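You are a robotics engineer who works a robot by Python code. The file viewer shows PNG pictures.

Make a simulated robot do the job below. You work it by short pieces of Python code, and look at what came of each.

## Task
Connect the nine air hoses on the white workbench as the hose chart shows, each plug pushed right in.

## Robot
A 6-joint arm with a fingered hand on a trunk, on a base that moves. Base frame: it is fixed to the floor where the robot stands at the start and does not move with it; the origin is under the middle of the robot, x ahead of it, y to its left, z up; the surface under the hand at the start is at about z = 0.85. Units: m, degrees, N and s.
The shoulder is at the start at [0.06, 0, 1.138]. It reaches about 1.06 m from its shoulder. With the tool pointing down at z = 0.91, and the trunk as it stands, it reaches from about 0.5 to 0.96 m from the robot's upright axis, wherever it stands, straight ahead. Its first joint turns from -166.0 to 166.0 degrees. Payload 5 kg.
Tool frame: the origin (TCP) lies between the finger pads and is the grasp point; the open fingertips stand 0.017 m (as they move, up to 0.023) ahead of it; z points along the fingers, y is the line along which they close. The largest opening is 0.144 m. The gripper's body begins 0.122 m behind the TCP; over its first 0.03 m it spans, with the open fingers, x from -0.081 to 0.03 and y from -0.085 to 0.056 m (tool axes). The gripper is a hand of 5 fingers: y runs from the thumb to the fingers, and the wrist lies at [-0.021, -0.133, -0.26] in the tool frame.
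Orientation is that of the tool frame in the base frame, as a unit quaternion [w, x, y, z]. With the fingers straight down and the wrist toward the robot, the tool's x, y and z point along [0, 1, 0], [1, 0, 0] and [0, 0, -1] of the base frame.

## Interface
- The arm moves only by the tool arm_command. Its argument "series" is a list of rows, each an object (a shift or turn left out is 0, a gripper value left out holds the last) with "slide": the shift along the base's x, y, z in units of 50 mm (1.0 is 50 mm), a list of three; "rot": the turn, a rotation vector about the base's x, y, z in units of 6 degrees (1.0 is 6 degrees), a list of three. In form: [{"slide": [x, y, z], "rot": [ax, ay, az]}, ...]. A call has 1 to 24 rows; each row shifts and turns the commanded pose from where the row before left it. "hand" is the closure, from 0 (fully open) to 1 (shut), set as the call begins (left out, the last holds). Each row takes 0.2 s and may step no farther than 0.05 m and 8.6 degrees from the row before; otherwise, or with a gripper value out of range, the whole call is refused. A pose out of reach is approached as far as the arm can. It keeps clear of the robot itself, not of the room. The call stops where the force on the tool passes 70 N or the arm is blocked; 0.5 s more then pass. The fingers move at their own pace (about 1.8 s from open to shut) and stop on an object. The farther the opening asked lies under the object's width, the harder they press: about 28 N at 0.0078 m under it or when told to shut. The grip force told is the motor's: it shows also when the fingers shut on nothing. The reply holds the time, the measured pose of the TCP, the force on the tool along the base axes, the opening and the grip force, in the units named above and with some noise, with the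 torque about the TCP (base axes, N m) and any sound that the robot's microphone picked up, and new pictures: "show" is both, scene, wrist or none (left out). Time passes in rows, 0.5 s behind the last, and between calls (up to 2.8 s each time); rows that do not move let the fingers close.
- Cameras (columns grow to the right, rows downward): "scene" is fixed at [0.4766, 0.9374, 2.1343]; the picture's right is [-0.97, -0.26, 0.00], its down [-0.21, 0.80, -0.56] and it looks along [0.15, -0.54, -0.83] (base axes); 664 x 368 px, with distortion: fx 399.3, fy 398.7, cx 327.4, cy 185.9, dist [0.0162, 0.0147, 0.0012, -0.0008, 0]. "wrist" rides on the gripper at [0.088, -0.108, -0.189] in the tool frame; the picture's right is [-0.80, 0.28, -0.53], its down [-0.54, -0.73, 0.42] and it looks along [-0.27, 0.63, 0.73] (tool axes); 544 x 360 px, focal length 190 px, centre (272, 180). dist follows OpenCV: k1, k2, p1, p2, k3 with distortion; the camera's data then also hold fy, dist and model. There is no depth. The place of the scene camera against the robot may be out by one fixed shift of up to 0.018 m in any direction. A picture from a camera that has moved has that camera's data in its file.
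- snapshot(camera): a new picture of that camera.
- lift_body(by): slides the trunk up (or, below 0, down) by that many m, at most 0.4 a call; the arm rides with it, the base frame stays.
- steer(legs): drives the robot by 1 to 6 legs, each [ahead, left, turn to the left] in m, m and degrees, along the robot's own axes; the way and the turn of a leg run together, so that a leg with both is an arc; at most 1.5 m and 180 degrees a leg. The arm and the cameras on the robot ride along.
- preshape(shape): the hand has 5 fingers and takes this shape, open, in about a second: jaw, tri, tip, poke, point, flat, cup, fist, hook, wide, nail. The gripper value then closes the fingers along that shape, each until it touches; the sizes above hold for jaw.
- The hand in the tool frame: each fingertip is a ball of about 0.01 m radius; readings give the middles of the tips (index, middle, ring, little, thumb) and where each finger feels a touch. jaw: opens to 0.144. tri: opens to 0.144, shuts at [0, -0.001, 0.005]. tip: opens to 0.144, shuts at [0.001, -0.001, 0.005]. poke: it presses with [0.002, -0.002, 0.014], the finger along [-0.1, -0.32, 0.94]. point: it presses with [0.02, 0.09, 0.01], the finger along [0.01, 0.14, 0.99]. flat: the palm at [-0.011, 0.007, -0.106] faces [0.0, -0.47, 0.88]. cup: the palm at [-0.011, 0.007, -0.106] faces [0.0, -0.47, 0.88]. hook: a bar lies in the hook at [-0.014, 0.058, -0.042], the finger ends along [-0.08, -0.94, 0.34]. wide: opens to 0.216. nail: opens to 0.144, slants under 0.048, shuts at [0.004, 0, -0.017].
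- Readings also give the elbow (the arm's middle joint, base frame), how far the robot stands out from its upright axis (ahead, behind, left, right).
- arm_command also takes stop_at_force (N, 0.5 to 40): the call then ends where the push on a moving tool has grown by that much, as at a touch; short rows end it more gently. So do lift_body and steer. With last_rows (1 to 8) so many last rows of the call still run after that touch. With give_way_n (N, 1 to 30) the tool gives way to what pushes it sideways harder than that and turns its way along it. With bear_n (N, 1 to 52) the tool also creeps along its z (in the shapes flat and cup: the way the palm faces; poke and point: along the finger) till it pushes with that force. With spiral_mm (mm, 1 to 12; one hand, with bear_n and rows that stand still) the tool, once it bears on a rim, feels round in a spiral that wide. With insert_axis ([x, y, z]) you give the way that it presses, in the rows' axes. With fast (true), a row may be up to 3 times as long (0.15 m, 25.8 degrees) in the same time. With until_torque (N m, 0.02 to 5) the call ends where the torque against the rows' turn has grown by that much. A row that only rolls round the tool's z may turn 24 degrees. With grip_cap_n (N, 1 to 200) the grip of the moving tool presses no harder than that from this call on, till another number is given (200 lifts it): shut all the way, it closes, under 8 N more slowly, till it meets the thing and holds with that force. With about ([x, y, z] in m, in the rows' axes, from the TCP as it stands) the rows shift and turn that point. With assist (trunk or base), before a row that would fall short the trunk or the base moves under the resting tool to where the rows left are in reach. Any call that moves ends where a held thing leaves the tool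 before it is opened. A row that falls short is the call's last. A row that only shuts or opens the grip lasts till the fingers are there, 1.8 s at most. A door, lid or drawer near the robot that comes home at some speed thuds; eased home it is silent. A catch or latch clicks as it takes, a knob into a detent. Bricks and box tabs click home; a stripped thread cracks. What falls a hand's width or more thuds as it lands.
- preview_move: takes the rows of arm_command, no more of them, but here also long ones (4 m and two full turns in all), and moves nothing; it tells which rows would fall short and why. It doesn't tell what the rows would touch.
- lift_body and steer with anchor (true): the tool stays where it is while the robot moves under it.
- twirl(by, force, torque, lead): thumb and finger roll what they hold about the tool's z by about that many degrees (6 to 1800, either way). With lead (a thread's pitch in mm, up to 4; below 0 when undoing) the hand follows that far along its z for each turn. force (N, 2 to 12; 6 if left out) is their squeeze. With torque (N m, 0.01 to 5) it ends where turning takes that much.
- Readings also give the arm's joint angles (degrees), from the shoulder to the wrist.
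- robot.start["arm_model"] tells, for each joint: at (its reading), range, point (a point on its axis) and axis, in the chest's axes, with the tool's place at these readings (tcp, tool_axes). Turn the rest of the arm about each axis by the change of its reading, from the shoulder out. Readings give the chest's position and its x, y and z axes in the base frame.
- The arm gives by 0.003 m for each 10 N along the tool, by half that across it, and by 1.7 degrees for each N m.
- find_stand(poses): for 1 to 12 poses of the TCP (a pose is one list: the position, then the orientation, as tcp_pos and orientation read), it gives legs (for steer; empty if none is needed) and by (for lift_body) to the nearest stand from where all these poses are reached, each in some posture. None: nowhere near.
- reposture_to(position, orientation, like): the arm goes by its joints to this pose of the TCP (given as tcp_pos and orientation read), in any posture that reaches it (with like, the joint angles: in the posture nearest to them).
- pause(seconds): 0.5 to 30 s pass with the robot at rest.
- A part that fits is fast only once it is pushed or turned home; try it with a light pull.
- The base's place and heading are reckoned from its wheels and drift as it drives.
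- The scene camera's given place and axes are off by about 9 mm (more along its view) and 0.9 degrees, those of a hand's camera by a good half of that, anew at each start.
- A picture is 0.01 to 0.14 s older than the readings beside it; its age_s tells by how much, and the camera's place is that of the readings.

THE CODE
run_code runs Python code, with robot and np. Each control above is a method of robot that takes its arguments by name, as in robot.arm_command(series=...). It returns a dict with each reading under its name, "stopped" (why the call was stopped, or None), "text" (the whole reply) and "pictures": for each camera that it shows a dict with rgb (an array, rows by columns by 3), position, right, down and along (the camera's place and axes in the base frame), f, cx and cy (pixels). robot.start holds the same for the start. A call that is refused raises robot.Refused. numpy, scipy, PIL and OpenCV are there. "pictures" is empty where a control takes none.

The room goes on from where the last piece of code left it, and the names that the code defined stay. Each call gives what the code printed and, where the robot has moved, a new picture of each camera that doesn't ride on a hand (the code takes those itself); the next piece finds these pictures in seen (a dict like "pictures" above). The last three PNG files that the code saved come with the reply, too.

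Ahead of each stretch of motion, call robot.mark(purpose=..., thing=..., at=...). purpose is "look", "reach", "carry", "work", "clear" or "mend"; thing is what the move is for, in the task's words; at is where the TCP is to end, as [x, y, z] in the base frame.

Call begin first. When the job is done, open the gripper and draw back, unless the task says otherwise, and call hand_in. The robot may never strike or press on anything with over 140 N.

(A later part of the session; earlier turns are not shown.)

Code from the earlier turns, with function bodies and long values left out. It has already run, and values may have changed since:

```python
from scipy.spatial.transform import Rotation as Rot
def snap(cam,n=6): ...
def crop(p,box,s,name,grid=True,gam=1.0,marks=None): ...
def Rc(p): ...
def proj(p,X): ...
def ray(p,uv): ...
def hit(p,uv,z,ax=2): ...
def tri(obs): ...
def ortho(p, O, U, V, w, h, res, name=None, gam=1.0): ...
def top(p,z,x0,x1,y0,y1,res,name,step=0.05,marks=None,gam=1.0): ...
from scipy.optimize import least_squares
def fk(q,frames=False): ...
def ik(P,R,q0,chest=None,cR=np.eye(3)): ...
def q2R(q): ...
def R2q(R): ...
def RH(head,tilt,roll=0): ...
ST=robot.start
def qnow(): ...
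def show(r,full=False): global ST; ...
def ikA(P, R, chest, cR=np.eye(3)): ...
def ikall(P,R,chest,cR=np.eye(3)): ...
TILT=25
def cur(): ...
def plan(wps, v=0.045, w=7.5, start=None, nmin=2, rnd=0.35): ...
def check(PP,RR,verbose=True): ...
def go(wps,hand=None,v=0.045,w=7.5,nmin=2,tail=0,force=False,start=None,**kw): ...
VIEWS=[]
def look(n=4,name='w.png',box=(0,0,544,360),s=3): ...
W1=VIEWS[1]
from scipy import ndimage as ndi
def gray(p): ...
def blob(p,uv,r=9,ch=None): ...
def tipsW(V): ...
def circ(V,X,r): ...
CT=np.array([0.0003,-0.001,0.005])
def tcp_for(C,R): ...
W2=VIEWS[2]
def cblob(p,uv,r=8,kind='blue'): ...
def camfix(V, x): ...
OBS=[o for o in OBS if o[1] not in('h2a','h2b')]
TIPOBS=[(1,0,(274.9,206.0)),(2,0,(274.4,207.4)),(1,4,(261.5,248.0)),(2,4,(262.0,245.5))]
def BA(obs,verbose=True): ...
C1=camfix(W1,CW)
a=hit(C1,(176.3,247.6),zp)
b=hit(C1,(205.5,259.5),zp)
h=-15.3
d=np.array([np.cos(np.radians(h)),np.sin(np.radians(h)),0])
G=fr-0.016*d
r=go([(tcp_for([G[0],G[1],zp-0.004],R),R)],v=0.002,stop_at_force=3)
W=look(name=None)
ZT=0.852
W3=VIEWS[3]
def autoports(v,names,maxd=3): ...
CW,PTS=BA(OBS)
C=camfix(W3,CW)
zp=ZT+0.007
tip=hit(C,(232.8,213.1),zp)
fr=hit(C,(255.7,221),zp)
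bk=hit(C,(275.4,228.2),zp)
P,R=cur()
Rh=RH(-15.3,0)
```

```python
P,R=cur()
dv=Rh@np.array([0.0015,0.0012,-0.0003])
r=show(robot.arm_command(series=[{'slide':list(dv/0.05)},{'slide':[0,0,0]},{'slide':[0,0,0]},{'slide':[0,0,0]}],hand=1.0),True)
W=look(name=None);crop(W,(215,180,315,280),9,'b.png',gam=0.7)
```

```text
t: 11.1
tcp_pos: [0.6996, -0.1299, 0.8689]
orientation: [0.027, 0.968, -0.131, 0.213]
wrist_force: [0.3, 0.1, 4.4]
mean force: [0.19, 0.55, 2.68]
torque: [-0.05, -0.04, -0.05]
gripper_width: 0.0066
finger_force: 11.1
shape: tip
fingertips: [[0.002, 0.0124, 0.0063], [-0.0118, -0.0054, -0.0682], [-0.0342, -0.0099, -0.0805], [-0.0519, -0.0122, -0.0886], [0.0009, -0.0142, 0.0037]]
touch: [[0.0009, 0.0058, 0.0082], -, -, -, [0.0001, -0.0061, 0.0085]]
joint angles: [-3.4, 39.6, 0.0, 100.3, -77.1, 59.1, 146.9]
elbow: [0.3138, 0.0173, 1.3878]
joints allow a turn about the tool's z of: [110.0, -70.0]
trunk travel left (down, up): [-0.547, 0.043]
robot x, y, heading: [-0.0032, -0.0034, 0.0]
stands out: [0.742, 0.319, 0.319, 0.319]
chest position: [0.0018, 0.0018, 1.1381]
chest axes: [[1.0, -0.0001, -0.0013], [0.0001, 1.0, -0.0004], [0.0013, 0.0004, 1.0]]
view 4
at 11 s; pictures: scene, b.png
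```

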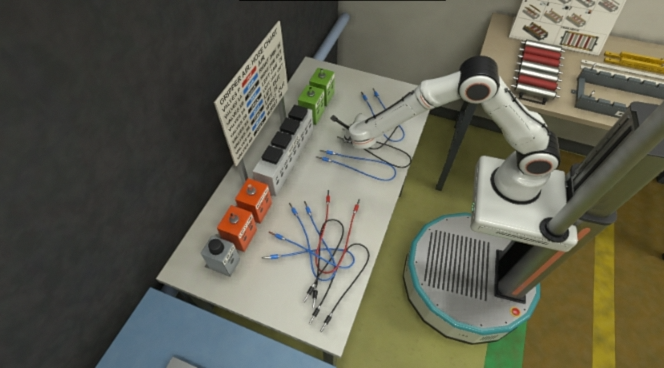

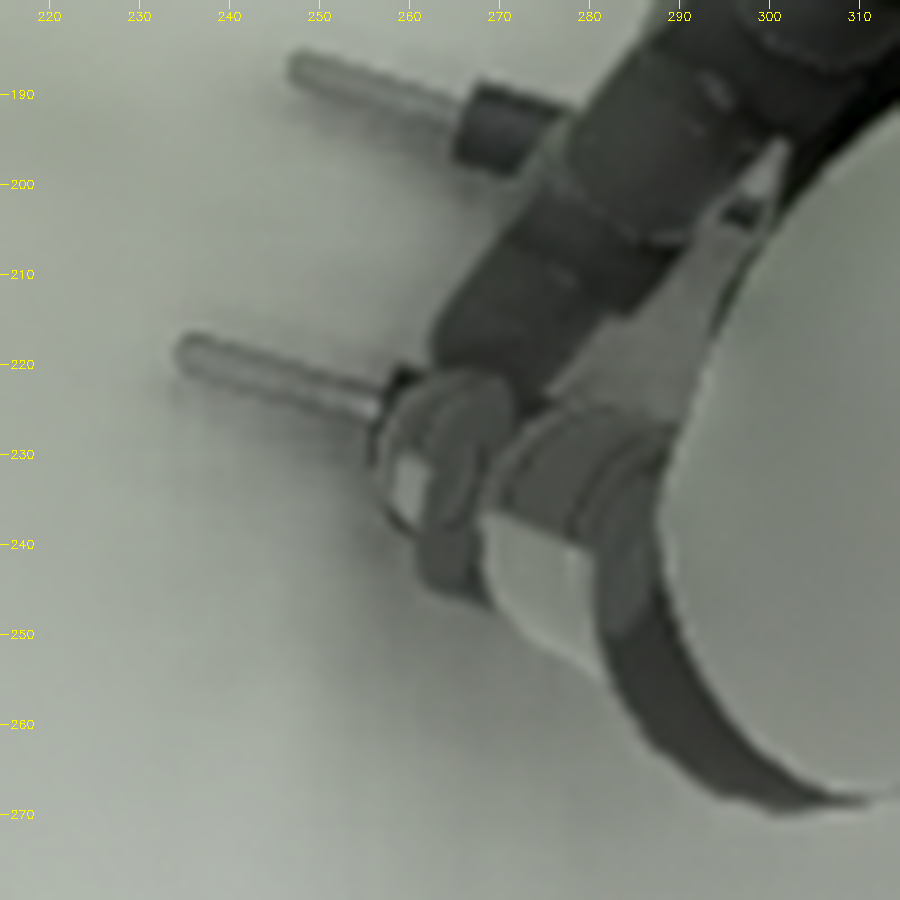

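```python
HF=-6.55
NF=np.array([np.cos(np.radians(HF)),np.sin(np.radians(HF)),0]);LF=np.array([-NF[1],NF[0],0]);UP=np.array([0,0,1.])
BF=np.array([NF,LF,UP]) # face frame: ahead, left, up
def toolpose(V):
    return np.array(V['st']['tcp_pos']),q2R(V['st']['orientation'])
W4=VIEWS[4];C=camfix(W4,CW);P,R=cur()
tip=hit(C,(233.8,218.3),zp);fr=hit(C,(256.8,225.3),zp);print(tip,fr,np.linalg.norm(tip-fr),np.degrees(np.arctan2(*(tip-fr)[[1,0]])))
tipT=R.T@(tip-P);frT=R.T@(fr-P);print(tipT,frT)
hp=np.degrees(np.arctan2(*(tip-fr)[[1,0]]))
Rg=Rot.from_euler('z',HF-hp,degrees=True).as_matrix()@R
Pg=PTS['4B']-0.025*NF-Rg@tipT
robot.mark(purpose='carry',thing='black hose plug to VALVES 4B',at=list(Pg+0.053*NF))
r=go([(P+[0,0,0.02],R),(Pg-0.03*NF,Rg),(Pg,Rg)],v=0.02)
print(r['text'])
W=look(name=None);crop(W,(160,160,315,280),8,'b.png',gam=0.7,marks=proj(camfix(W,CW),[PTS['4B'],cur()[0]+cur()[1]@tipT,cur()[0]+cur()[1]@frT]))
```

```text
[ 0.7454 -0.1392  0.859 ] [ 0.7165 -0.1327  0.859 ] 0.029532607753622004 -12.730263949080719
[ 0.0381 -0.0032  0.0285] [ 0.0113 -0.0018  0.0162]
ik ok True rows 8 end [ -3.  43.  85. -72.  62. 130.] maxstep 3.6
t 12.4 tcp [0.6976, -0.1285, 0.8866] F [-0.5, -0.2, 0.0] T [-0.02, 0.04, -0.01] w 0.0 gf 21.1 stop stopped in row 4: the held thing left the tool; the commanded pose is now the measured one {}
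t: 12.4
tcp_pos: [0.6976, -0.1285, 0.8866]
orientation: [0.03, 0.967, -0.131, 0.214]
wrist_force: [-0.5, -0.2, 0.0]
torque: [-0.02, 0.04, -0.01]
gripper_width: 0.0
finger_force: 21.1
shape: tip
fingertips: [[0.0025, 0.0082, 0.0062], [-0.0123, -0.0046, -0.0673], [-0.0352, -0.0096, -0.0786], [-0.0513, -0.0126, -0.0882], [-0.0003, -0.0091, 0.0041]]
joint angles: [-3.5, 37.7, 0.0, 100.6, -76.4, 60.1, 144.9]
elbow: [0.3058, 0.0151, 1.3936]
joints allow a turn about the tool's z of: [110.0, -70.0]
trunk travel left (down, up): [-0.547, 0.043]
robot x, y, heading: [-0.0032, -0.0034, 0.0]
stands out: [0.741, 0.319, 0.319, 0.319]
chest position: [0.0019, 0.0018, 1.1381]
chest axes: [[1.0, 0.0, -0.0014], [0.0, 1.0, -0.0004], [0.0014, 0.0004, 1.0]]
stopped in row 4: the held thing left the tool; the commanded pose is now the measured one
view 5
at 12 s; pictures: scene, b.png
```

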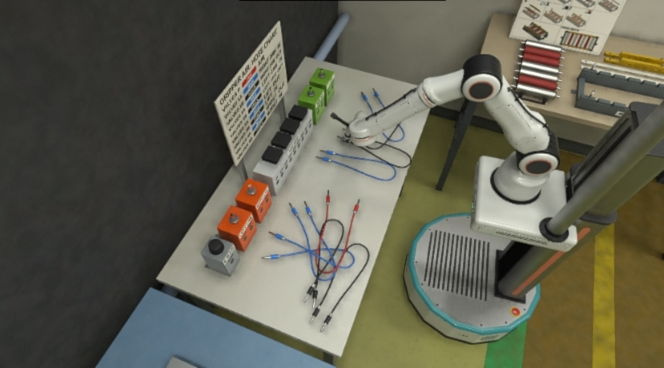

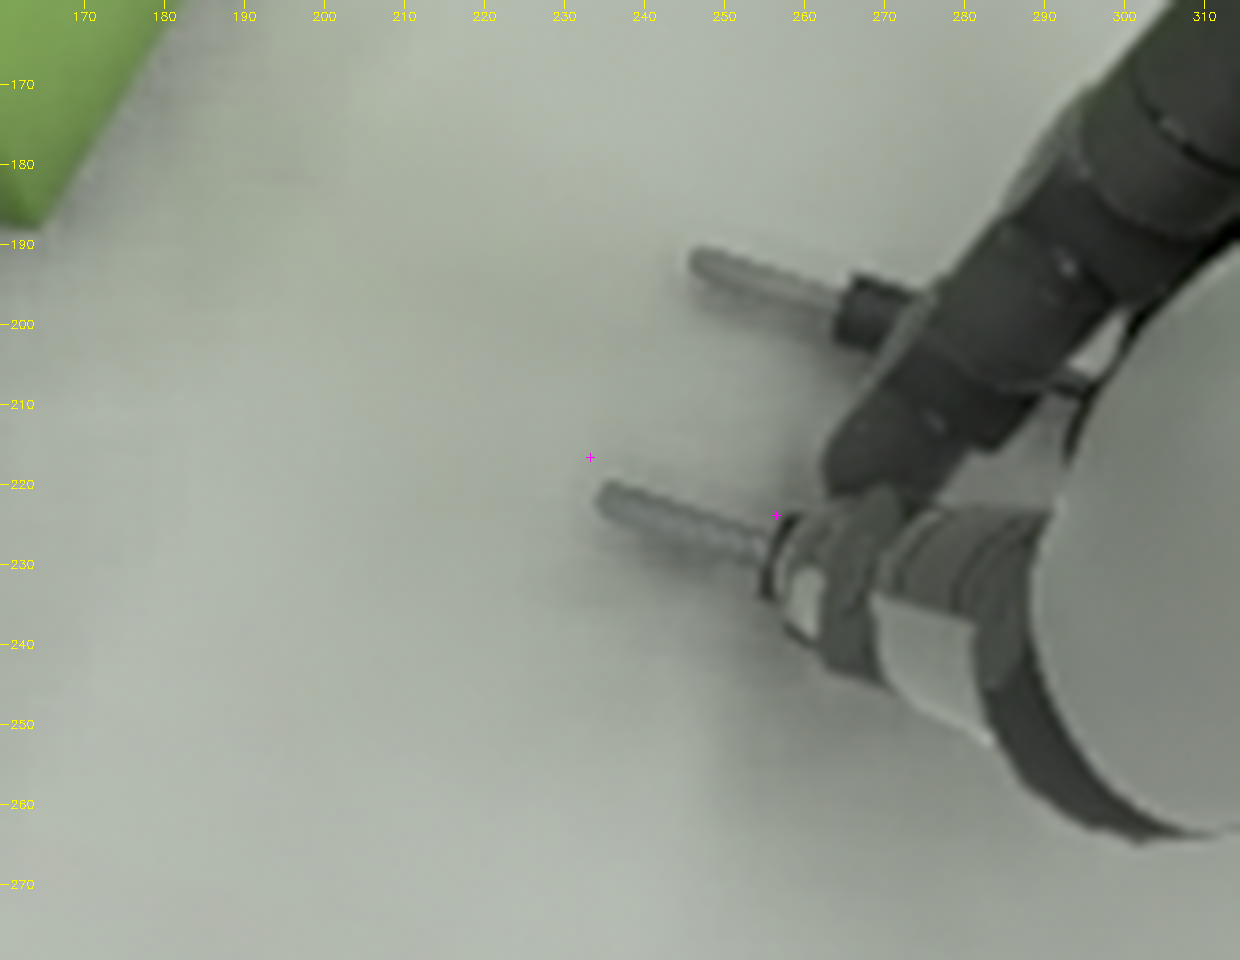

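```python
robot.mark(purpose='mend',thing='black hose, first plug',at=[0.70,-0.128,0.86])
P,R=cur()
r=go([(P+[0,0,0.02],R)])
r=show(robot.preshape(shape='nail'),True)
r=show(robot.arm_command(series=[{'slide':[0,0,0]}],hand=0.80),True)
W=look(name=None);crop(W,(200,140,340,300),7,'b.png',gam=0.6,marks=proj(camfix(W,CW),tipsW(W)[[0,4]]))
S=snap('scene',6);crop(S,(310,90,400,170),10,'a.png',gam=0.8)
```

```text
ik ok True rows 2 end [ -3.  35. 101. -76.  61. 142.] maxstep 1.3
t 13.3 tcp [0.6987, -0.1307, 0.906] F [0.0, 0.7, -0.2] T [0.0, -0.03, -0.01] w 0.0 gf 28.0 stop None {}
t: 14.2
tcp_pos: [0.6987, -0.1306, 0.9057]
orientation: [0.03, 0.967, -0.131, 0.214]
wrist_force: [-0.3, 0.0, 0.5]
torque: [-0.01, 0.02, -0.01]
gripper_width: 0.1338
finger_force: 0.1
shape: nail
fingertips: [[-0.0003, 0.0766, 0.0048], [-0.012, -0.0053, -0.068], [-0.0354, -0.0104, -0.08], [-0.0513, -0.0109, -0.0899], [0.0016, -0.0765, 0.0049]]
joint angles: [-3.4, 35.4, 0.0, 100.9, -75.4, 61.3, 142.3]
elbow: [0.2969, 0.0156, 1.4035]
trunk travel left (down, up): [-0.547, 0.043]
robot x, y, heading: [-0.0032, -0.0034, 0.0]
stands out: [0.741, 0.319, 0.319, 0.319]
chest position: [0.0018, 0.0018, 1.1381]
chest axes: [[1.0, 0.0, -0.0013], [0.0, 1.0, -0.0004], [0.0013, 0.0004, 1.0]]
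t: 16.9
tcp_pos: [0.6987, -0.1306, 0.9057]
orientation: [0.03, 0.967, -0.131, 0.214]
wrist_force: [0.1, 0.0, 0.6]
mean force: [0.01, 0.08, -0.01]
torque: [0.04, 0.01, -0.03]
gripper_width: 0.0281
finger_force: 0.0
shape: nail
fingertips: [[0.0036, 0.0253, -0.0152], [-0.0129, -0.0048, -0.0667], [-0.0349, -0.0094, -0.0792], [-0.0519, -0.0116, -0.0878], [0.0024, -0.0265, -0.0178]]
joint angles: [-3.4, 35.4, 0.0, 100.9, -75.4, 61.3, 142.3]
elbow: [0.2969, 0.0156, 1.4035]
joints allow a turn about the tool's z of: [110.0, -70.0]
trunk travel left (down, up): [-0.547, 0.043]
robot x, y, heading: [-0.0032, -0.0034, 0.0]
stands out: [0.741, 0.319, 0.319, 0.319]
chest position: [0.0018, 0.0018, 1.1381]
chest axes: [[1.0, 0.0, -0.0013], [0.0, 1.0, -0.0004], [0.0013, 0.0004, 1.0]]
view 6
at 17 s; pictures: scene, b.png, a.png
```

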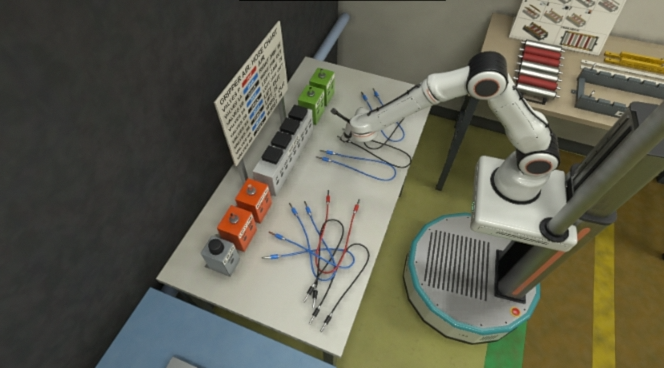

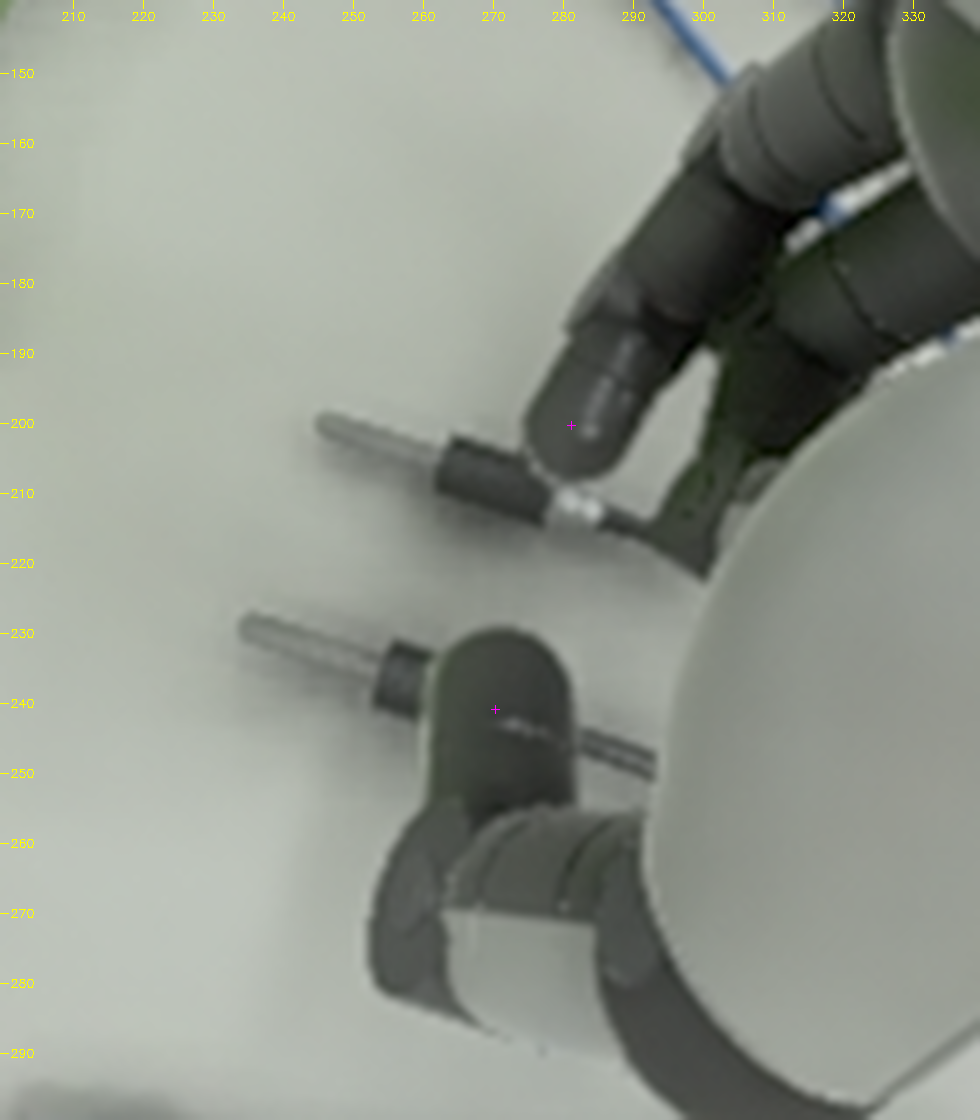

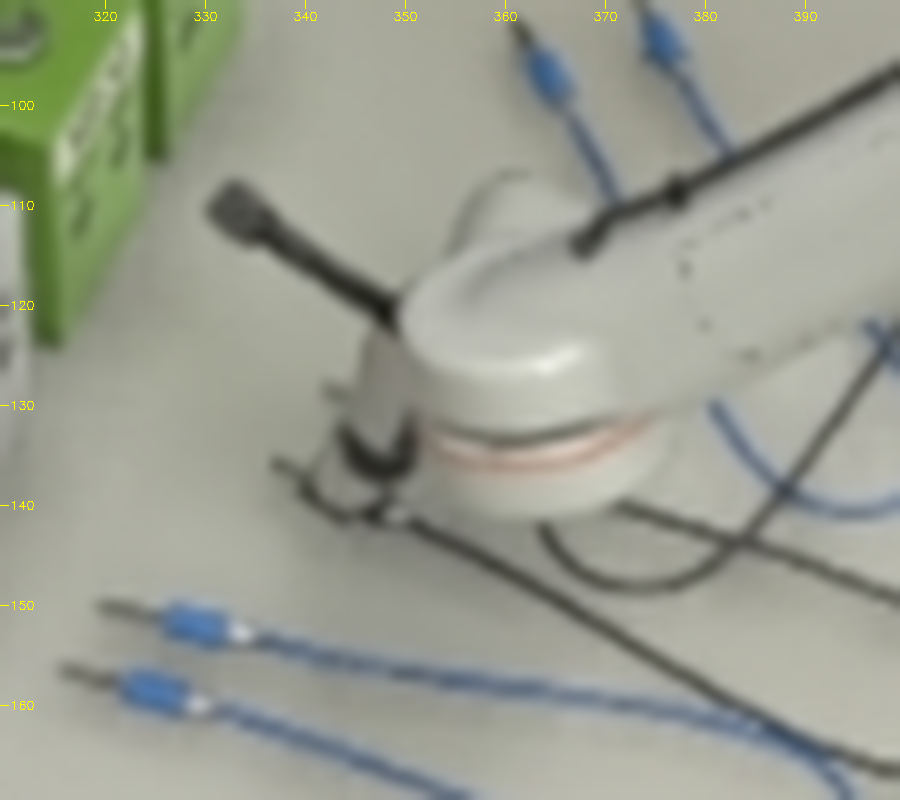

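```python
W6=VIEWS[6];C=camfix(W6,CW)
tip=hit(C,(233.6,228.6),zp);fr=hit(C,(254,236.2),zp);bk=hit(C,(292,248.7),zp-0.002);print(tip,fr,np.linalg.norm(tip-fr),np.degrees(np.arctan2(*(tip-fr)[[1,0]])),np.degrees(np.arctan2(*(tip-bk)[[1,0]])))
CT=np.array([0.003,0.0,-0.0165])
h=-15.;d=np.array([np.cos(np.radians(h)),np.sin(np.radians(h)),0]);G=fr-0.015*d;R=RH(h,TILT)
r=go([(tcp_for([G[0],G[1],ZT+0.021],R),R)])
r=go([(tcp_for([G[0],G[1],ZT+0.004],R),R)],v=0.002,stop_at_force=3)
print(r['text']);W=look(name=None);crop(W,(215,180,315,280),9,'b.png',gam=0.7)
print(tipsW(W)[[0,4]],G)
```

```text
[ 0.7433 -0.1407  0.859 ] [ 0.7147 -0.1324  0.859 ] 0.029824353686749475 -16.1740276756915 -14.161536040524734
ik ok True rows 3 end [ -3.  41.  99. -78.  58. 148.] maxstep 3.1
t 18.0 tcp [0.7062, -0.1281, 0.8567] F [0.3, 0.1, -0.3] T [0.0, -0.01, -0.01] w 0.0284 gf 0.1 stop None {}
ik ok True rows 10 end [ -3.  43.  99. -79.  57. 150.] maxstep 0.3
t 19.5 tcp [0.7051, -0.1281, 0.8519] F [0.0, 0.0, 1.8] T [-0.03, 0.02, -0.03] w 0.0286 gf 0.1 stop stopped in row 5: the force on the tool changed by as much as was asked; the commanded pose now lies on the row's line, as far along as the tool got {}
t: 19.5
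tcp_pos: [0.7051, -0.1281, 0.8519]
orientation: [0.028, 0.968, -0.126, 0.216]
wrist_force: [0.0, 0.0, 1.8]
torque: [-0.03, 0.02, -0.03]
gripper_width: 0.0286
finger_force: 0.1
shape: nail
fingertips: [[0.0031, 0.0251, -0.0157], [-0.0129, -0.0048, -0.0667], [-0.0345, -0.0099, -0.0783], [-0.0519, -0.0116, -0.0878], [0.0024, -0.0265, -0.0178]]
joint angles: [-3.5, 41.8, 0.0, 99.3, -78.2, 58.1, 148.8]
elbow: [0.3255, 0.0168, 1.376]
joints allow a turn about the tool's z of: [110.0, -70.0]
trunk travel left (down, up): [-0.547, 0.043]
robot x, y, heading: [-0.0032, -0.0034, 0.0]
stands out: [0.745, 0.319, 0.319, 0.319]
chest position: [0.0019, 0.0019, 1.138]
chest axes: [[1.0, 0.0, -0.0014], [0.0, 1.0, -0.0004], [0.0014, 0.0004, 1.0]]
stopped in row 5: the force on the tool changed by as much as was asked; the commanded pose now lies on the row's line, as far along as the tool got
view 7
[[ 0.6949 -0.1514  0.8674]
 [ 0.7067 -0.1011  0.869 ]] [ 0.7002 -0.1286  0.859 ]
at 20 s; pictures: scene, b.png
```

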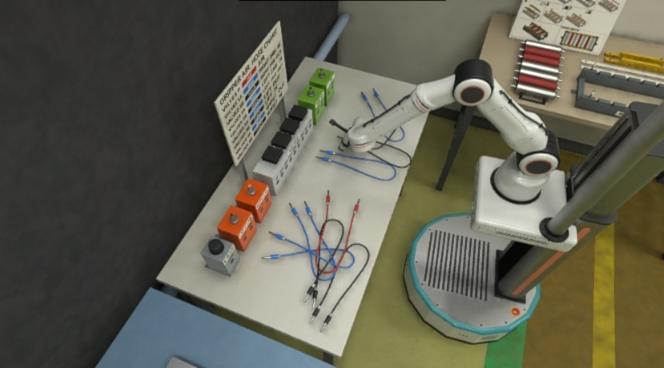

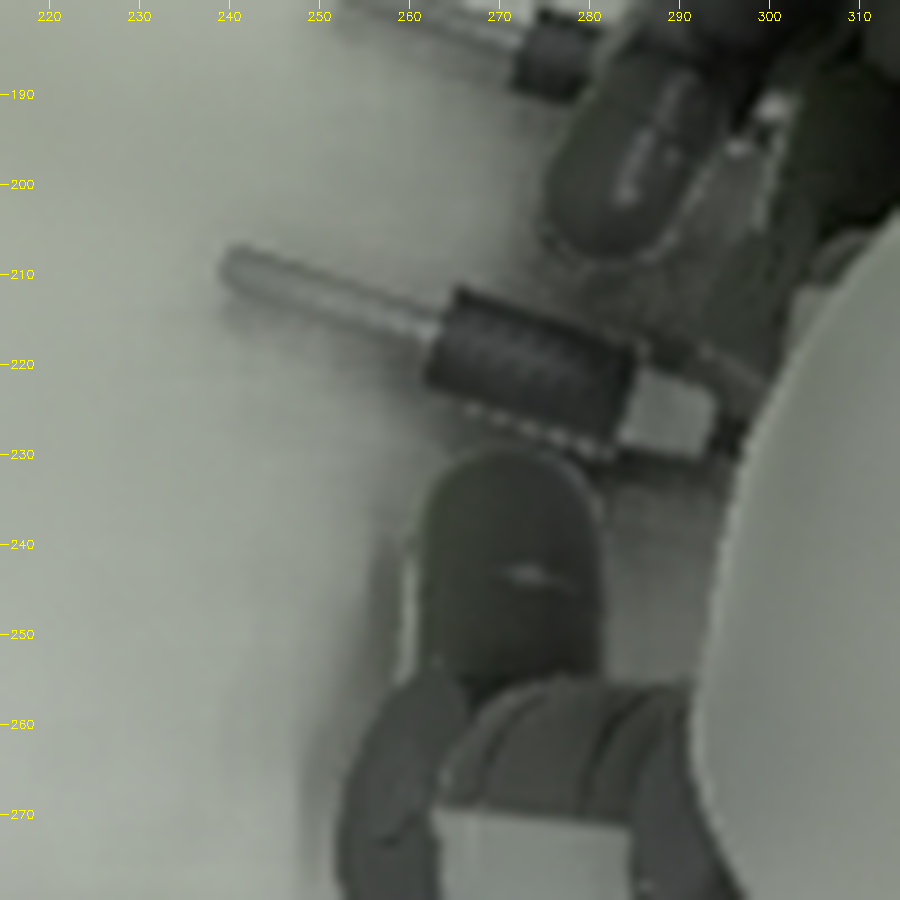

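```python
Z=[{'slide':[0,0,0]}]
r=show(robot.arm_command(series=Z*5,hand=1.0,grip_cap_n=5,bear_n=3,insert_axis=[0,0,-1]),True)
W=look(name=None);crop(W,(215,180,315,280),9,'b.png',gam=0.6)
print(tipsW(W)[[0,4]])
```

```text
t: 22.2
tcp_pos: [0.7045, -0.1282, 0.8493]
orientation: [0.026, 0.968, -0.126, 0.217]
wrist_force: [0.1, 0.3, 1.7]
mean force: [-0.12, -0.42, 1.66]
torque: [0.01, 0.02, 0.02]
gripper_width: 0.0059
finger_force: 4.4
shape: nail
fingertips: [[0.0043, 0.0106, -0.016], [-0.0118, -0.0052, -0.0814], [-0.0356, -0.0073, -0.09], [-0.0515, -0.0088, -0.0981], [0.0023, -0.0185, -0.017]]
touch: [[0.0001, 0.0046, -0.0084], -, -, -, [0.0009, -0.0095, -0.0098]]
joint angles: [-3.5, 42.3, 0.0, 99.3, -78.4, 57.7, 149.5]
elbow: [0.3285, 0.0177, 1.3719]
joints allow a turn about the tool's z of: [110.0, -70.0]
trunk travel left (down, up): [-0.547, 0.043]
robot x, y, heading: [-0.0032, -0.0034, 0.0]
stands out: [0.745, 0.319, 0.319, 0.319]
chest position: [0.0018, 0.0019, 1.1381]
chest axes: [[1.0, 0.0, -0.0013], [0.0, 1.0, -0.0004], [0.0013, 0.0004, 1.0]]
view 8
[[ 0.6989 -0.1378  0.8656]
 [ 0.7042 -0.1091  0.8657]]
at 22 s; pictures: scene, b.png
```

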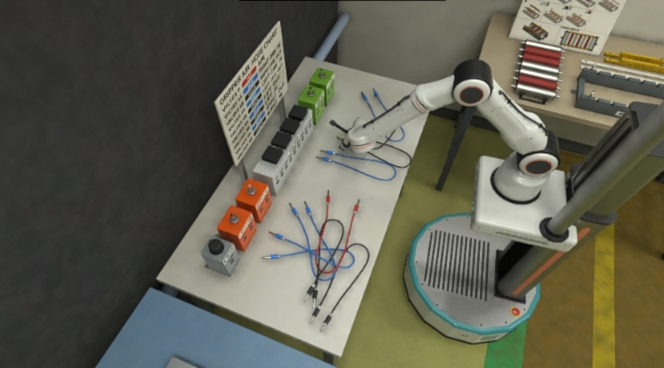

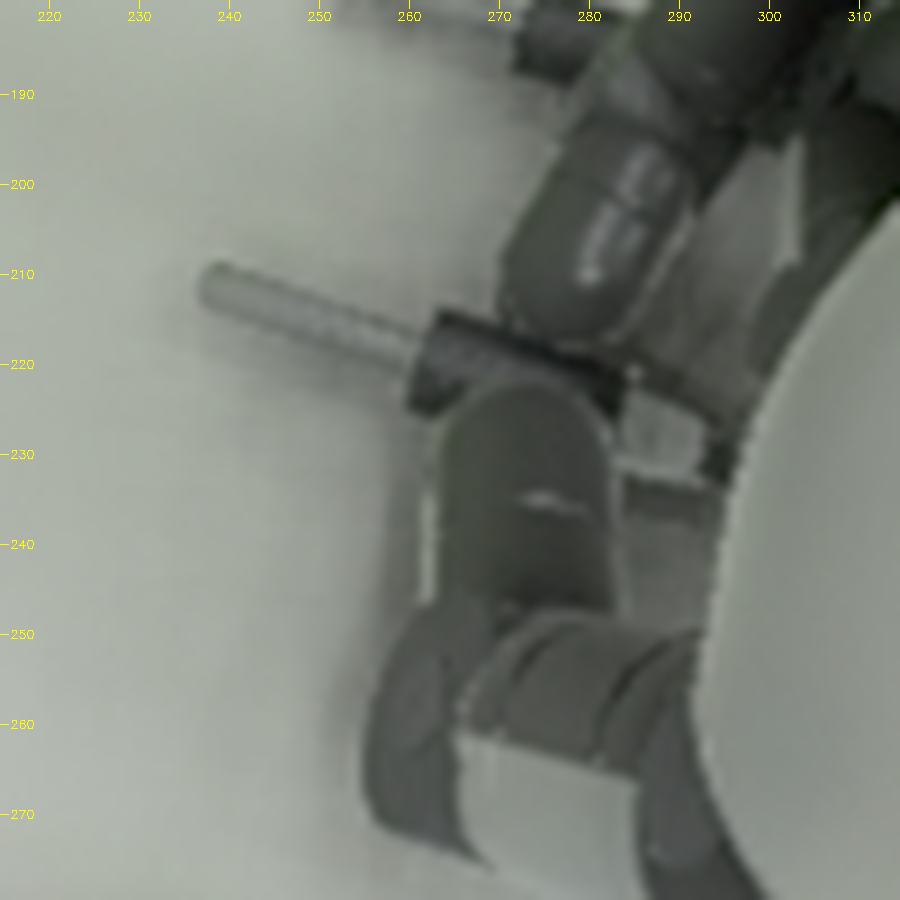

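```python
robot.mark(purpose='carry',thing='black hose plug to VALVES 4B',at=[0.84,-0.121,0.90])
r=show(robot.arm_command(series=[{'slide':[0,0,0.16]}]*4),True)
W=look(name=None);crop(W,(215,180,315,280),9,'b.png',gam=0.6)
S=snap('scene',8);crop(S,(310,100,420,180),9,'a.png',gam=0.8)
```

```text
t: 23.5
tcp_pos: [0.7047, -0.1278, 0.8808]
orientation: [0.026, 0.968, -0.126, 0.217]
wrist_force: [-0.7, 0.1, 0.1]
torque: [0.0, 0.01, 0.02]
gripper_width: 0.0058
finger_force: 5.2
shape: nail
fingertips: [[0.0051, 0.0109, -0.0152], [-0.0118, -0.0052, -0.0814], [-0.0356, -0.0073, -0.09], [-0.0515, -0.0088, -0.0981], [0.0041, -0.0172, -0.0184]]
touch: [[0.0003, 0.0037, -0.0093], -, -, -, [0.0009, -0.0103, -0.0096]]
joint angles: [-3.5, 38.7, 0.0, 99.8, -76.6, 59.4, 145.3]
elbow: [0.3119, 0.0167, 1.3889]
joints allow a turn about the tool's z of: [110.0, -70.0]
trunk travel left (down, up): [-0.547, 0.043]
robot x, y, heading: [-0.0032, -0.0034, 0.0]
stands out: [0.745, 0.319, 0.319, 0.319]
chest position: [0.0019, 0.0018, 1.138]
chest axes: [[1.0, 0.0, -0.0014], [0.0, 1.0, -0.0004], [0.0014, 0.0004, 1.0]]
view 9
at 23 s; pictures: scene, b.png, a.png
```

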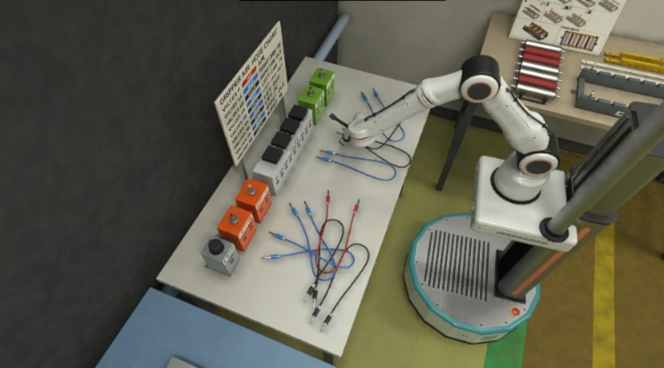

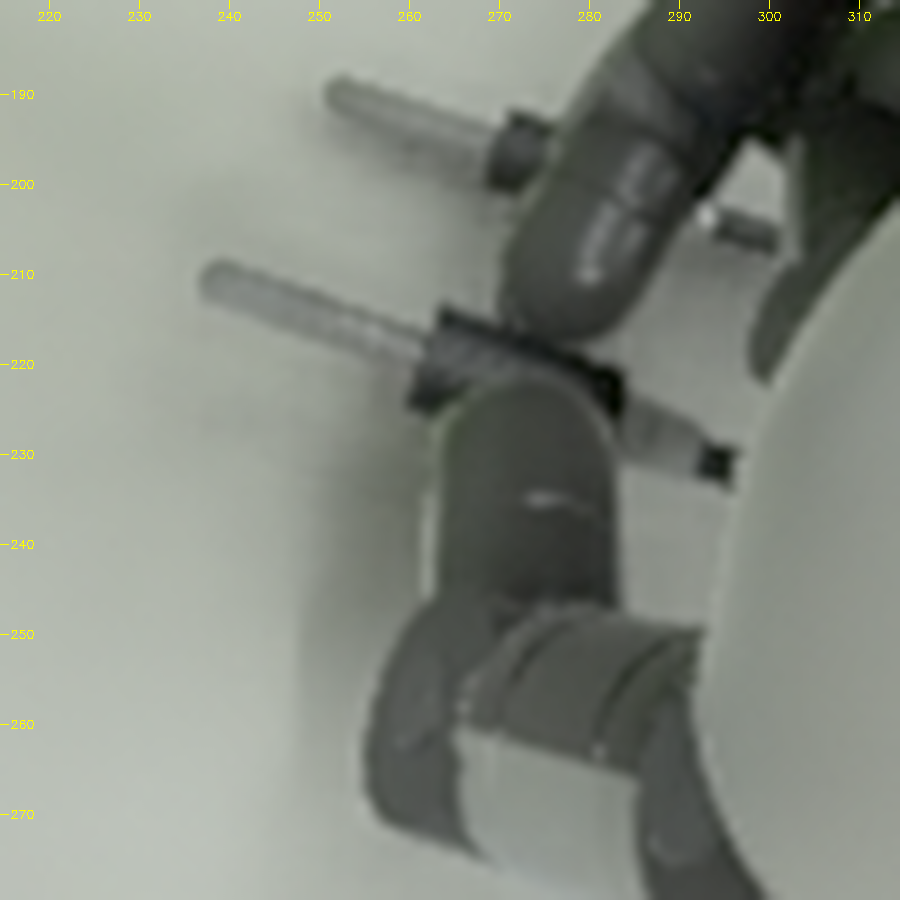

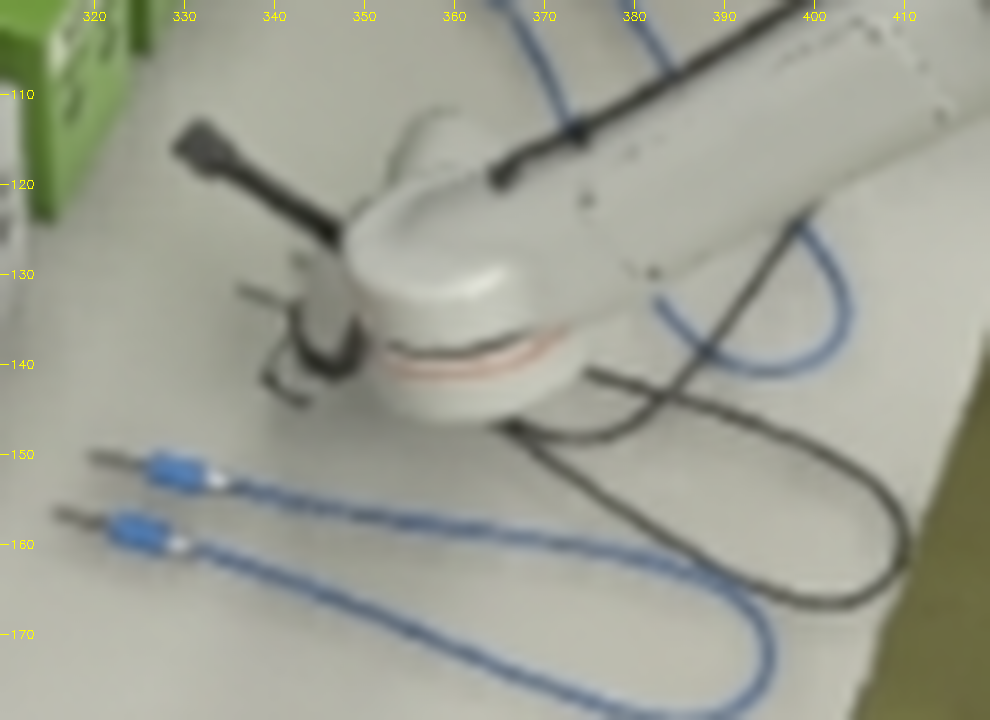

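```python
W8=VIEWS[8];C=camfix(W8,CW);P,R=toolpose(W8)
tip=hit(C,(236.5,210.6),zp);fr=hit(C,(261.5,219.2),zp);print(tip,fr,np.linalg.norm(tip-fr),np.degrees(np.arctan2(*(tip-fr)[[1,0]])))
tipT=R.T@(tip-P);frT=R.T@(fr-P);print(tipT,frT,frT+(frT-tipT)*0.5)
hp=np.degrees(np.arctan2(*(tip-fr)[[1,0]]))
Rg=Rot.from_euler('z',HF-hp,degrees=True).as_matrix()@R
Pg=PTS['4B']-0.015*NF-Rg@tipT
r=go([(Pg-0.03*NF,Rg),(Pg,Rg)],v=0.025,hand=1.0,grip_cap_n=12)
print(r['text'])
W=look(name=None);crop(W,(180,170,315,270),9,'b.png',gam=0.7,marks=proj(camfix(W,CW),[PTS['4B'],cur()[0]+cur()[1]@tipT,cur()[0]+cur()[1]@frT]))
```

```text
[ 0.7465 -0.1354  0.859 ] [ 0.7178 -0.1279  0.859 ] 0.029672980724072356 -14.62897835297641
[ 0.0426 -0.0038  0.0094] [ 0.0157 -0.0037 -0.0033] [ 0.0023 -0.0037 -0.0096]
ik ok True rows 5 end [ -2.  46.  84. -73.  58. 131.] maxstep 5.3
t 25.1 tcp [0.7952, -0.1224, 0.8983] F [0.1, 0.6, -0.2] T [0.03, -0.04, -0.01] w 0.0037 gf 11.9 stop None {'touch': [[0.0006, 0.0049, -0.0076], None, None, None, [0.0009, -0.0082, -0.0069]]}
t: 25.1
tcp_pos: [0.7952, -0.1224, 0.8983]
orientation: [0.012, 0.975, -0.058, 0.216]
wrist_force: [0.1, 0.6, -0.2]
torque: [0.03, -0.04, -0.01]
gripper_width: 0.0037
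finger_force: 11.9
shape: nail
fingertips: [[0.0052, 0.0112, -0.0138], [-0.0128, -0.0032, -0.0826], [-0.0348, -0.0061, -0.0927], [-0.0532, -0.008, -0.1], [0.0027, -0.0168, -0.0185]]
touch: [[0.0006, 0.0049, -0.0076], -, -, -, [0.0009, -0.0082, -0.0069]]
joint angles: [-2.3, 45.7, 0.0, 83.7, -73.3, 58.2, 131.0]
elbow: [0.3386, 0.0117, 1.3591]
joints allow a turn about the tool's z of: [130.0, -70.0]
trunk travel left (down, up): [-0.547, 0.043]
robot x, y, heading: [-0.0032, -0.0034, 0.0]
stands out: [0.819, 0.319, 0.319, 0.319]
chest position: [0.0022, 0.0018, 1.1381]
chest axes: [[1.0, 0.0, -0.0016], [0.0, 1.0, -0.0004], [0.0016, 0.0004, 1.0]]
view 10
at 25 s; pictures: scene, b.png
```

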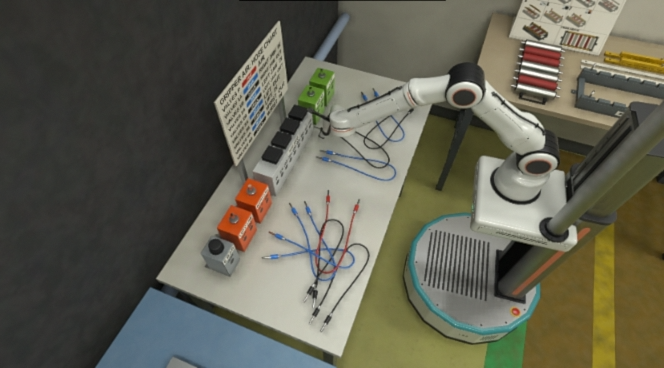

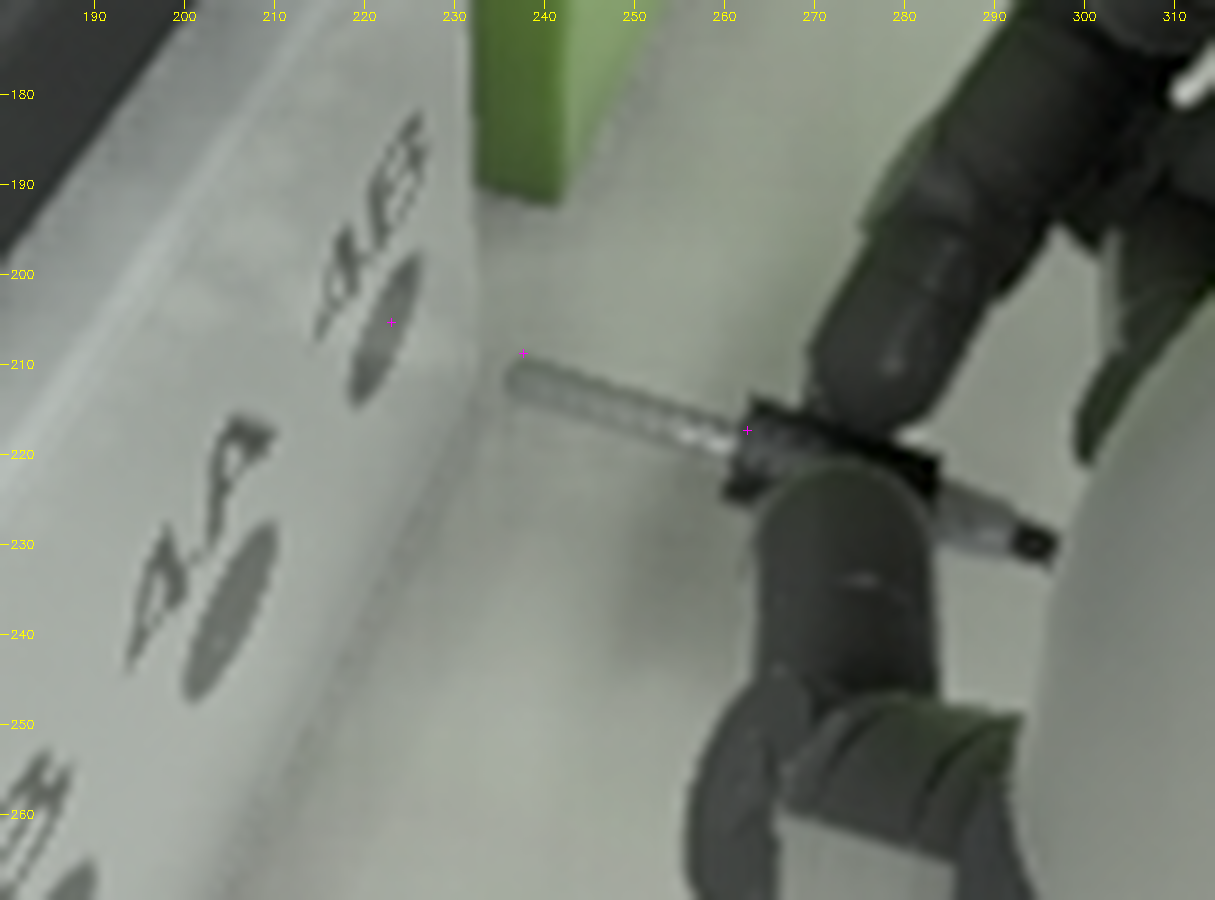

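```python
def camT(V):
    P,R=toolpose(V);return R.T@(V['position']-P),Rc(V)@R
c0,r0=camT(VIEWS[0])
cs=np.array([camT(V)[0] for V in VIEWS]);rs=Rot.from_matrix(np.array([camT(V)[1] for V in VIEWS]));rm=rs.mean()
for i,V in enumerate(VIEWS): print(i,(cs[i]-cs.mean(0))*1000,(rs[i]*rm.inv()).as_rotvec(degrees=True))
print(cs.mean(0))
def portfit(V,n,C=None):
    # centre of the dark ring, measured in the face plane
    C=C or camfix(V,CW);X0=PTS[n];g=V['rgb'][...,0 if 'J' in n else 1]
    for it in range(3):
        a=np.arange(-0.0125,0.01251,0.00025);U,Wz=np.meshgrid(a,a)
        X=X0+U.reshape(-1,1)*LF+Wz.reshape(-1,1)*UP;uv=proj(C,X)
        if uv.min()<0 or uv[:,0].max()>543 or uv[:,1].max()>359: return None
        v=ndi.map_coordinates(g,[uv[:,1],uv[:,0]],order=3).reshape(U.shape);d=np.hypot(U,Wz)
        lo=np.median(v[d<0.005]);hi=np.median(v[(d>0.0095)&(d<0.0125)&(Wz<0.006)])
        if hi-lo<12: return None
        m=ndi.binary_fill_holes(v<(lo+hi)/2);m=ndi.binary_opening(m,np.hypot(*np.mgrid[-10:11,-10:11])<=10);lab,k=ndi.label(m)
        if k==0: return None
        mm=lab==lab.flat[np.argmin(np.where(m,d,9))]
        X0=X0+U[mm].mean()*LF+Wz[mm].mean()*UP
    return proj(C,X0)[0],2*np.sqrt(mm.sum()/np.pi)*0.25,(X0-PTS[n])
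def autoports(v,names,verbose=True):
    global OBS
    V=VIEWS[v];C=camfix(V,CW)
    for n in names:
        o=portfit(V,n)
        if o is None: continue
        uv=proj(C,PTS[n])[0];good=abs(o[1]-PD)<1.6 and np.linalg.norm(o[0]-uv)<5
        if verbose: print(v,n,np.round(o[0]-uv,1),'dia %.1f'%o[1],'' if good else 'X',end=' | ')
        if good: OBS=[q for q in OBS if not(q[0]==v and q[1]==n)]+[(v,n,o[0],0.25)]
    if verbose: print()
PD=16.0
for v in range(1,11): autoports(v,['3A','3B','4A','4B','WO','WI','LO','LI'])
```

```text
0 [-0.2716  0.1513  0.5676] [-0.1022  0.1836  0.0571]
1 [ 0.0698 -0.4909  0.301 ] [ 0.0642 -0.0592  0.0389]
2 [-1.4617 -0.3329 -0.0657] [-0.0763  0.0044  0.0626]
3 [ 1.5613 -0.3946  0.74  ] [0.0339 0.0136 0.0194]
4 [ 1.2904 -0.3378 -3.3005] [-0.1985  0.0959 -0.1191]
5 [-0.0695  1.275   0.3771] [0.1383 0.0577 0.0693]
6 [-0.8254  0.7027 -1.0793] [0.0859 0.0284 0.0823]
7 [-1.0948  0.3406 -0.7322] [ 0.0494 -0.0615 -0.0859]
8 [-0.014   0.9508  1.4759] [-0.0146 -0.0245 -0.0175]
9 [ 0.477  -0.4851  0.277 ] [-0.0425 -0.2372 -0.0706]
10 [ 0.3385 -1.3791  1.4391] [ 0.0624 -0.0012 -0.0365]
[ 0.0871 -0.1082 -0.1877]
1 3A [ 1.2 -0.6] dia 19.3 X | 1 3B [ 1.1 -0.4] dia 19.1 X | 1 4A [ 0.8 -0.2] dia 19.1 X | 1 4B [ 0.7 -0.2] dia 18.8 X | 1 WO [ 0.5 -0. ] dia 18.5 X | 1 WI [ 0.4 -0. ] dia 18.3 X | 1 LO [ 0.4 -0. ] dia 17.6 X | 1 LI [ 0.4 -0. ] dia 17.2  | 
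2 3B [1.2 0.4] dia 20.0 X | 2 4A [0.8 0.4] dia 19.9 X | 2 4B [0.6 0.4] dia 19.7 X | 2 WO [0.3 0.3] dia 19.1 X | 2 WI [0.2 0.3] dia 18.9 X | 2 LO [0.1 0.2] dia 18.0 X | 2 LI [0.1 0.2] dia 17.5  | 
3 4A [ 0.1 -0.8] dia 19.9 X | 3 4B [-0.1 -0.5] dia 19.8 X | 3 WO [-0.2 -0.2] dia 19.4 X | 3 WI [-0.2 -0.1] dia 19.1 X | 3 LO [-0.3  0. ] dia 18.3 X | 3 LI [-0.3  0.1] dia 17.6 X | 
4 4A [ 0.5 -2.1] dia 19.8 X | 4 4B [ 0.2 -1.6] dia 19.8 X | 4 WO [-0. -1.] dia 19.4 X | 4 WI [ 0.  -0.9] dia 19.0 X | 4 LO [ 0.  -0.7] dia 18.4 X | 4 LI [ 0.1 -0.7] dia 17.8 X | 
5 3B [ 4.  -1.6] dia 20.1 X | 5 4A [ 3.2 -1. ] dia 20.1 X | 5 4B [ 2.5 -0.6] dia 20.0 X | 5 WO [ 1.8 -0.3] dia 19.4 X | 5 WI [ 1.6 -0.1] dia 18.9 X | 5 LO [1.3 0. ] dia 18.3 X | 5 LI [ 1.4 -0. ] dia 18.1 X | 
6 3B [ 3.6 -2.3] dia 20.0 X | 6 4A [ 2.7 -1.5] dia 19.9 X | 6 4B [ 2.1 -0.9] dia 19.8 X | 6 WO [ 1.4 -0.3] dia 19.3 X | 6 WI [ 1.2 -0.3] dia 18.8 X | 6 LO [ 1.  -0.1] dia 18.0 X | 6 LI [ 1.  -0.1] dia 17.0  | 
7 4A [4.3 0.6] dia 20.1 X | 7 4B [3.2 1.1] dia 20.1 X | 7 WO [1.9 1.3] dia 19.7 X | 7 WI [1.5 1.3] dia 19.2 X | 7 LO [1.2 1.2] dia 18.4 X | 7 LI [1.1 1.2] dia 17.8 X | 
8 4A [ 3.3 -1.4] dia 19.9 X | 8 4B [ 2.1 -0.6] dia 19.9 X | 8 WO [0.8 0.2] dia 19.6 X | 8 WI [0.5 0.3] dia 18.9 X | 8 LO [0.1 0.5] dia 18.3 X | 8 LI [0.2 0.5] dia 18.0 X | 
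9 3B [ 2.  -0.8] dia 20.0 X | 9 4A [ 1.4 -0.3] dia 20.0 X | 9 4B [ 1.  -0.1] dia 19.9 X | 9 WO [0.7 0. ] dia 19.3 X | 9 WI [0.7 0.1] dia 18.9 X | 9 LO [0.4 0.1] dia 18.2 X | 9 LI [0.5 0. ] dia 17.8 X | 
10 3A [-0.7  0.9] dia 19.2 X | 10 3B [-0.6  0.9] dia 19.0 X | 10 4A [-0.6  0.8] dia 18.6 X | 10 4B [-0.6  0.8] dia 18.5 X | 10 WO [-0.6  0.7] dia 16.5  | 10 WI [-0.7  1.1] dia 16.3  | 10 LO [-0.5  0.7] dia 15.7  | 10 LI [-0.1 -0. ] dia 15.6  |
at 25 s; pictures: none, as the robot has not moved
```

```python
PD=18.8
for v in range(1,11): autoports(v,['3A','3B','4A','4B','WO','WI','LO','LI'],False)
CM=cs.mean(0);RM=rm.as_matrix()
for V in VIEWS: V['raw']=(V['position'].copy(),Rc(V).copy())
def setpose(V,a,b):
    # a,b: weight of the tool reading for place and turn
    P,R=toolpose(V);p1=P+R@CM;R1=RM@R.T;p0,R0=V['raw']
    V['position']=a*p1+(1-a)*p0
    dR=Rot.from_matrix(R1@R0.T).as_rotvec();Rn=Rot.from_rotvec(b*dR).as_matrix()@Rot.from_matrix(R0).as_matrix()
    V['right'],V['down'],V['along']=Rn
def resid(CW,PTS):
    out=[]
    for o in OBS:
        if o[1] in PTS and o[0]>0: out.append(proj(camfix(VIEWS[o[0]],CW),PTS[o[1]])[0]-o[2])
    return np.sqrt(np.mean(np.square(out)))
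for a,b in((0,0),(1,1),(0.5,0.5),(1,0),(0,1),(0.8,0.5)):
    for V in VIEWS: setpose(V,a,b)
    c,p=BA(OBS);print(a,b,resid(c,p),p['4B'])
```

```text
cam [ 0.7605 -2.2961  5.8596 -0.0202  0.1854  0.465 ] sd [0.6134 0.6702 0.9837 0.0955 0.094  0.1488] rms 0.6458356017470471
0 0 0.7790633284247901 [ 0.8541 -0.122   0.9095]
cam [ 1.0059 -2.6399  5.6789  0.0464  0.2331  0.3616] sd [0.6151 0.672  0.9825 0.0955 0.0942 0.149 ] rms 0.7370733177638225
1 1 0.7201964056025131 [ 0.8541 -0.1221  0.9099]
cam [ 0.8782 -2.4626  5.7989  0.0125  0.209   0.4133] sd [0.6142 0.671  0.9831 0.0955 0.0941 0.1489] rms 0.5548479494158916
0.5 0.5 0.5025857394620623 [ 0.8541 -0.1221  0.9097]
cam [ 0.8747 -2.543   5.7418  0.1034  0.1506  0.2466] sd [0.6151 0.6719 0.9819 0.0955 0.0942 0.1491] rms 0.6639717327408604
1 0 0.5768154681745937 [ 0.8538 -0.1222  0.91  ]
cam [ 0.8842 -2.4067  5.7986 -0.0759  0.2665  0.5776] sd [0.6135 0.6702 0.9843 0.0955 0.094  0.1487] rms 0.6627867436253301
0 1 0.8528672055453461 [ 0.8544 -0.122   0.9094]
cam [ 0.9138 -2.5374  5.7569  0.0498  0.1987  0.348 ] sd [0.6147 0.6715 0.9825 0.0955 0.0941 0.149 ] rms 0.6111112265593892
0.8 0.5 0.5163647673504138 [ 0.854  -0.1221  0.9098]
at 25 s; pictures: none, as the robot has not moved
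```

```python
for V in VIEWS: setpose(V,0.6,0.4)
CW,PTS=BA(OBS)
for n in PTS: print(n,PTS[n],BF@PTS[n])
def look(n=4,name=None,box=(0,0,544,360),s=3):
    W=snap('wrist',n);W['st']={k:v for k,v in ST.items() if k!='pictures'};W['raw']=(W['position'].copy(),Rc(W).copy());setpose(W,0.6,0.4);VIEWS.append(W)
    if name: crop(W,box,s,name)
    print('view',len(VIEWS)-1)
    return W
def locate(v):
    V=VIEWS[v];ob=[o for o in OBS if o[0]==v and o[1] in PTS]
    if not ob: return camfix(V,CW)
    X=np.array([PTS[o[1]] for o in ob]);uv=np.array([o[2] for o in ob])
    f=lambda x: np.r_[((proj(camfix(V,CW+x),X)-uv)/0.25).ravel(),x[:3]/0.6,x[3:]/0.08]
    s=least_squares(f,np.zeros(6));print('loc',np.round(s.x,2),'n',len(ob),'rms %.2f'%np.sqrt(np.mean(s.fun**2)))
    return camfix(V,CW+s.x)
def tool_of(C):
    # tool pose that belongs to a corrected camera
    Rn=Rot.from_rotvec(CW[3:],degrees=True).as_matrix().T@Rc(C);p=C['position']-Rn.T@CW[:3]/1000
    R=Rn.T@RM;return p-R@CM,R
def plane_hit(C,uv,X0,n):
    d=ray(C,uv);return C['position']+d*((X0-C['position'])@n)/(d@n)
C=locate(8);P,R=tool_of(C)
tip=hit(C,(236.5,210.6),zp);fr=hit(C,(261.5,219.2),zp);tipT=R.T@(tip-P);frT=R.T@(fr-P);nT=R.T@UP;print(tipT,frT,np.linalg.norm(tip-fr))
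C=locate(10);P,R=tool_of(C)
X0=P+R@(frT+[0,0,0.0007])
tip=plane_hit(C,(235.5,210.9),X0,R@nT);fr=plane_hit(C,(261.2,219.4),X0,R@nT)
print('tip-port',BF@(tip-PTS['4B']),'fr-port',BF@(fr-PTS['4B']),np.linalg.norm(tip-fr))
```

```text
cam [ 0.8773 -2.4767  5.792   0.0305  0.1974  0.3802] sd [0.6144 0.6712 0.9828 0.0955 0.0941 0.149 ] rms 0.5596953357933235
3A [ 0.8667 -0.0088  0.9096] [0.862  0.0901 0.9096]
3B [ 0.8624 -0.0465  0.91  ] [0.8621 0.0522 0.91  ]
4A [ 0.8583 -0.0844  0.9096] [0.8623 0.014  0.9096]
4B [ 0.854  -0.1221  0.9097] [ 0.8624 -0.0239  0.9097]
LI [ 0.8266 -0.3702  0.9096] [ 0.8635 -0.2735  0.9096]
LO [ 0.8314 -0.3266  0.9096] [ 0.8633 -0.2296  0.9096]
WI [ 0.8397 -0.2509  0.9097] [ 0.8629 -0.1535  0.9097]
WO [ 0.8446 -0.2074  0.9097] [ 0.8627 -0.1097  0.9097]
h1a [ 0.758  -0.0086  0.859 ] [0.754  0.0779 0.859 ]
h1b [ 0.7506 -0.0466  0.8594] [0.751  0.0393 0.8594]
h4a [ 0.6819 -0.3966  0.859 ] [ 0.7227 -0.3162  0.859 ]
h4b [ 0.6366 -0.4323  0.859 ] [ 0.6817 -0.3569  0.859 ]
loc [ 0.29  0.33 -0.23  0.02 -0.03 -0.02] n 6 rms 0.27
[ 0.0422 -0.0048  0.0086] [ 0.0151 -0.0046 -0.0041] 0.02991540615983764
loc [0.02 0.02 0.36 0.06 0.02 0.01] n 8 rms 0.63
tip-port [-0.0152 -0.0013 -0.003 ] fr-port [-0.0458 -0.0018 -0.0029] 0.030665064135033445
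at 25 s; pictures: none, as the robot has not moved
```

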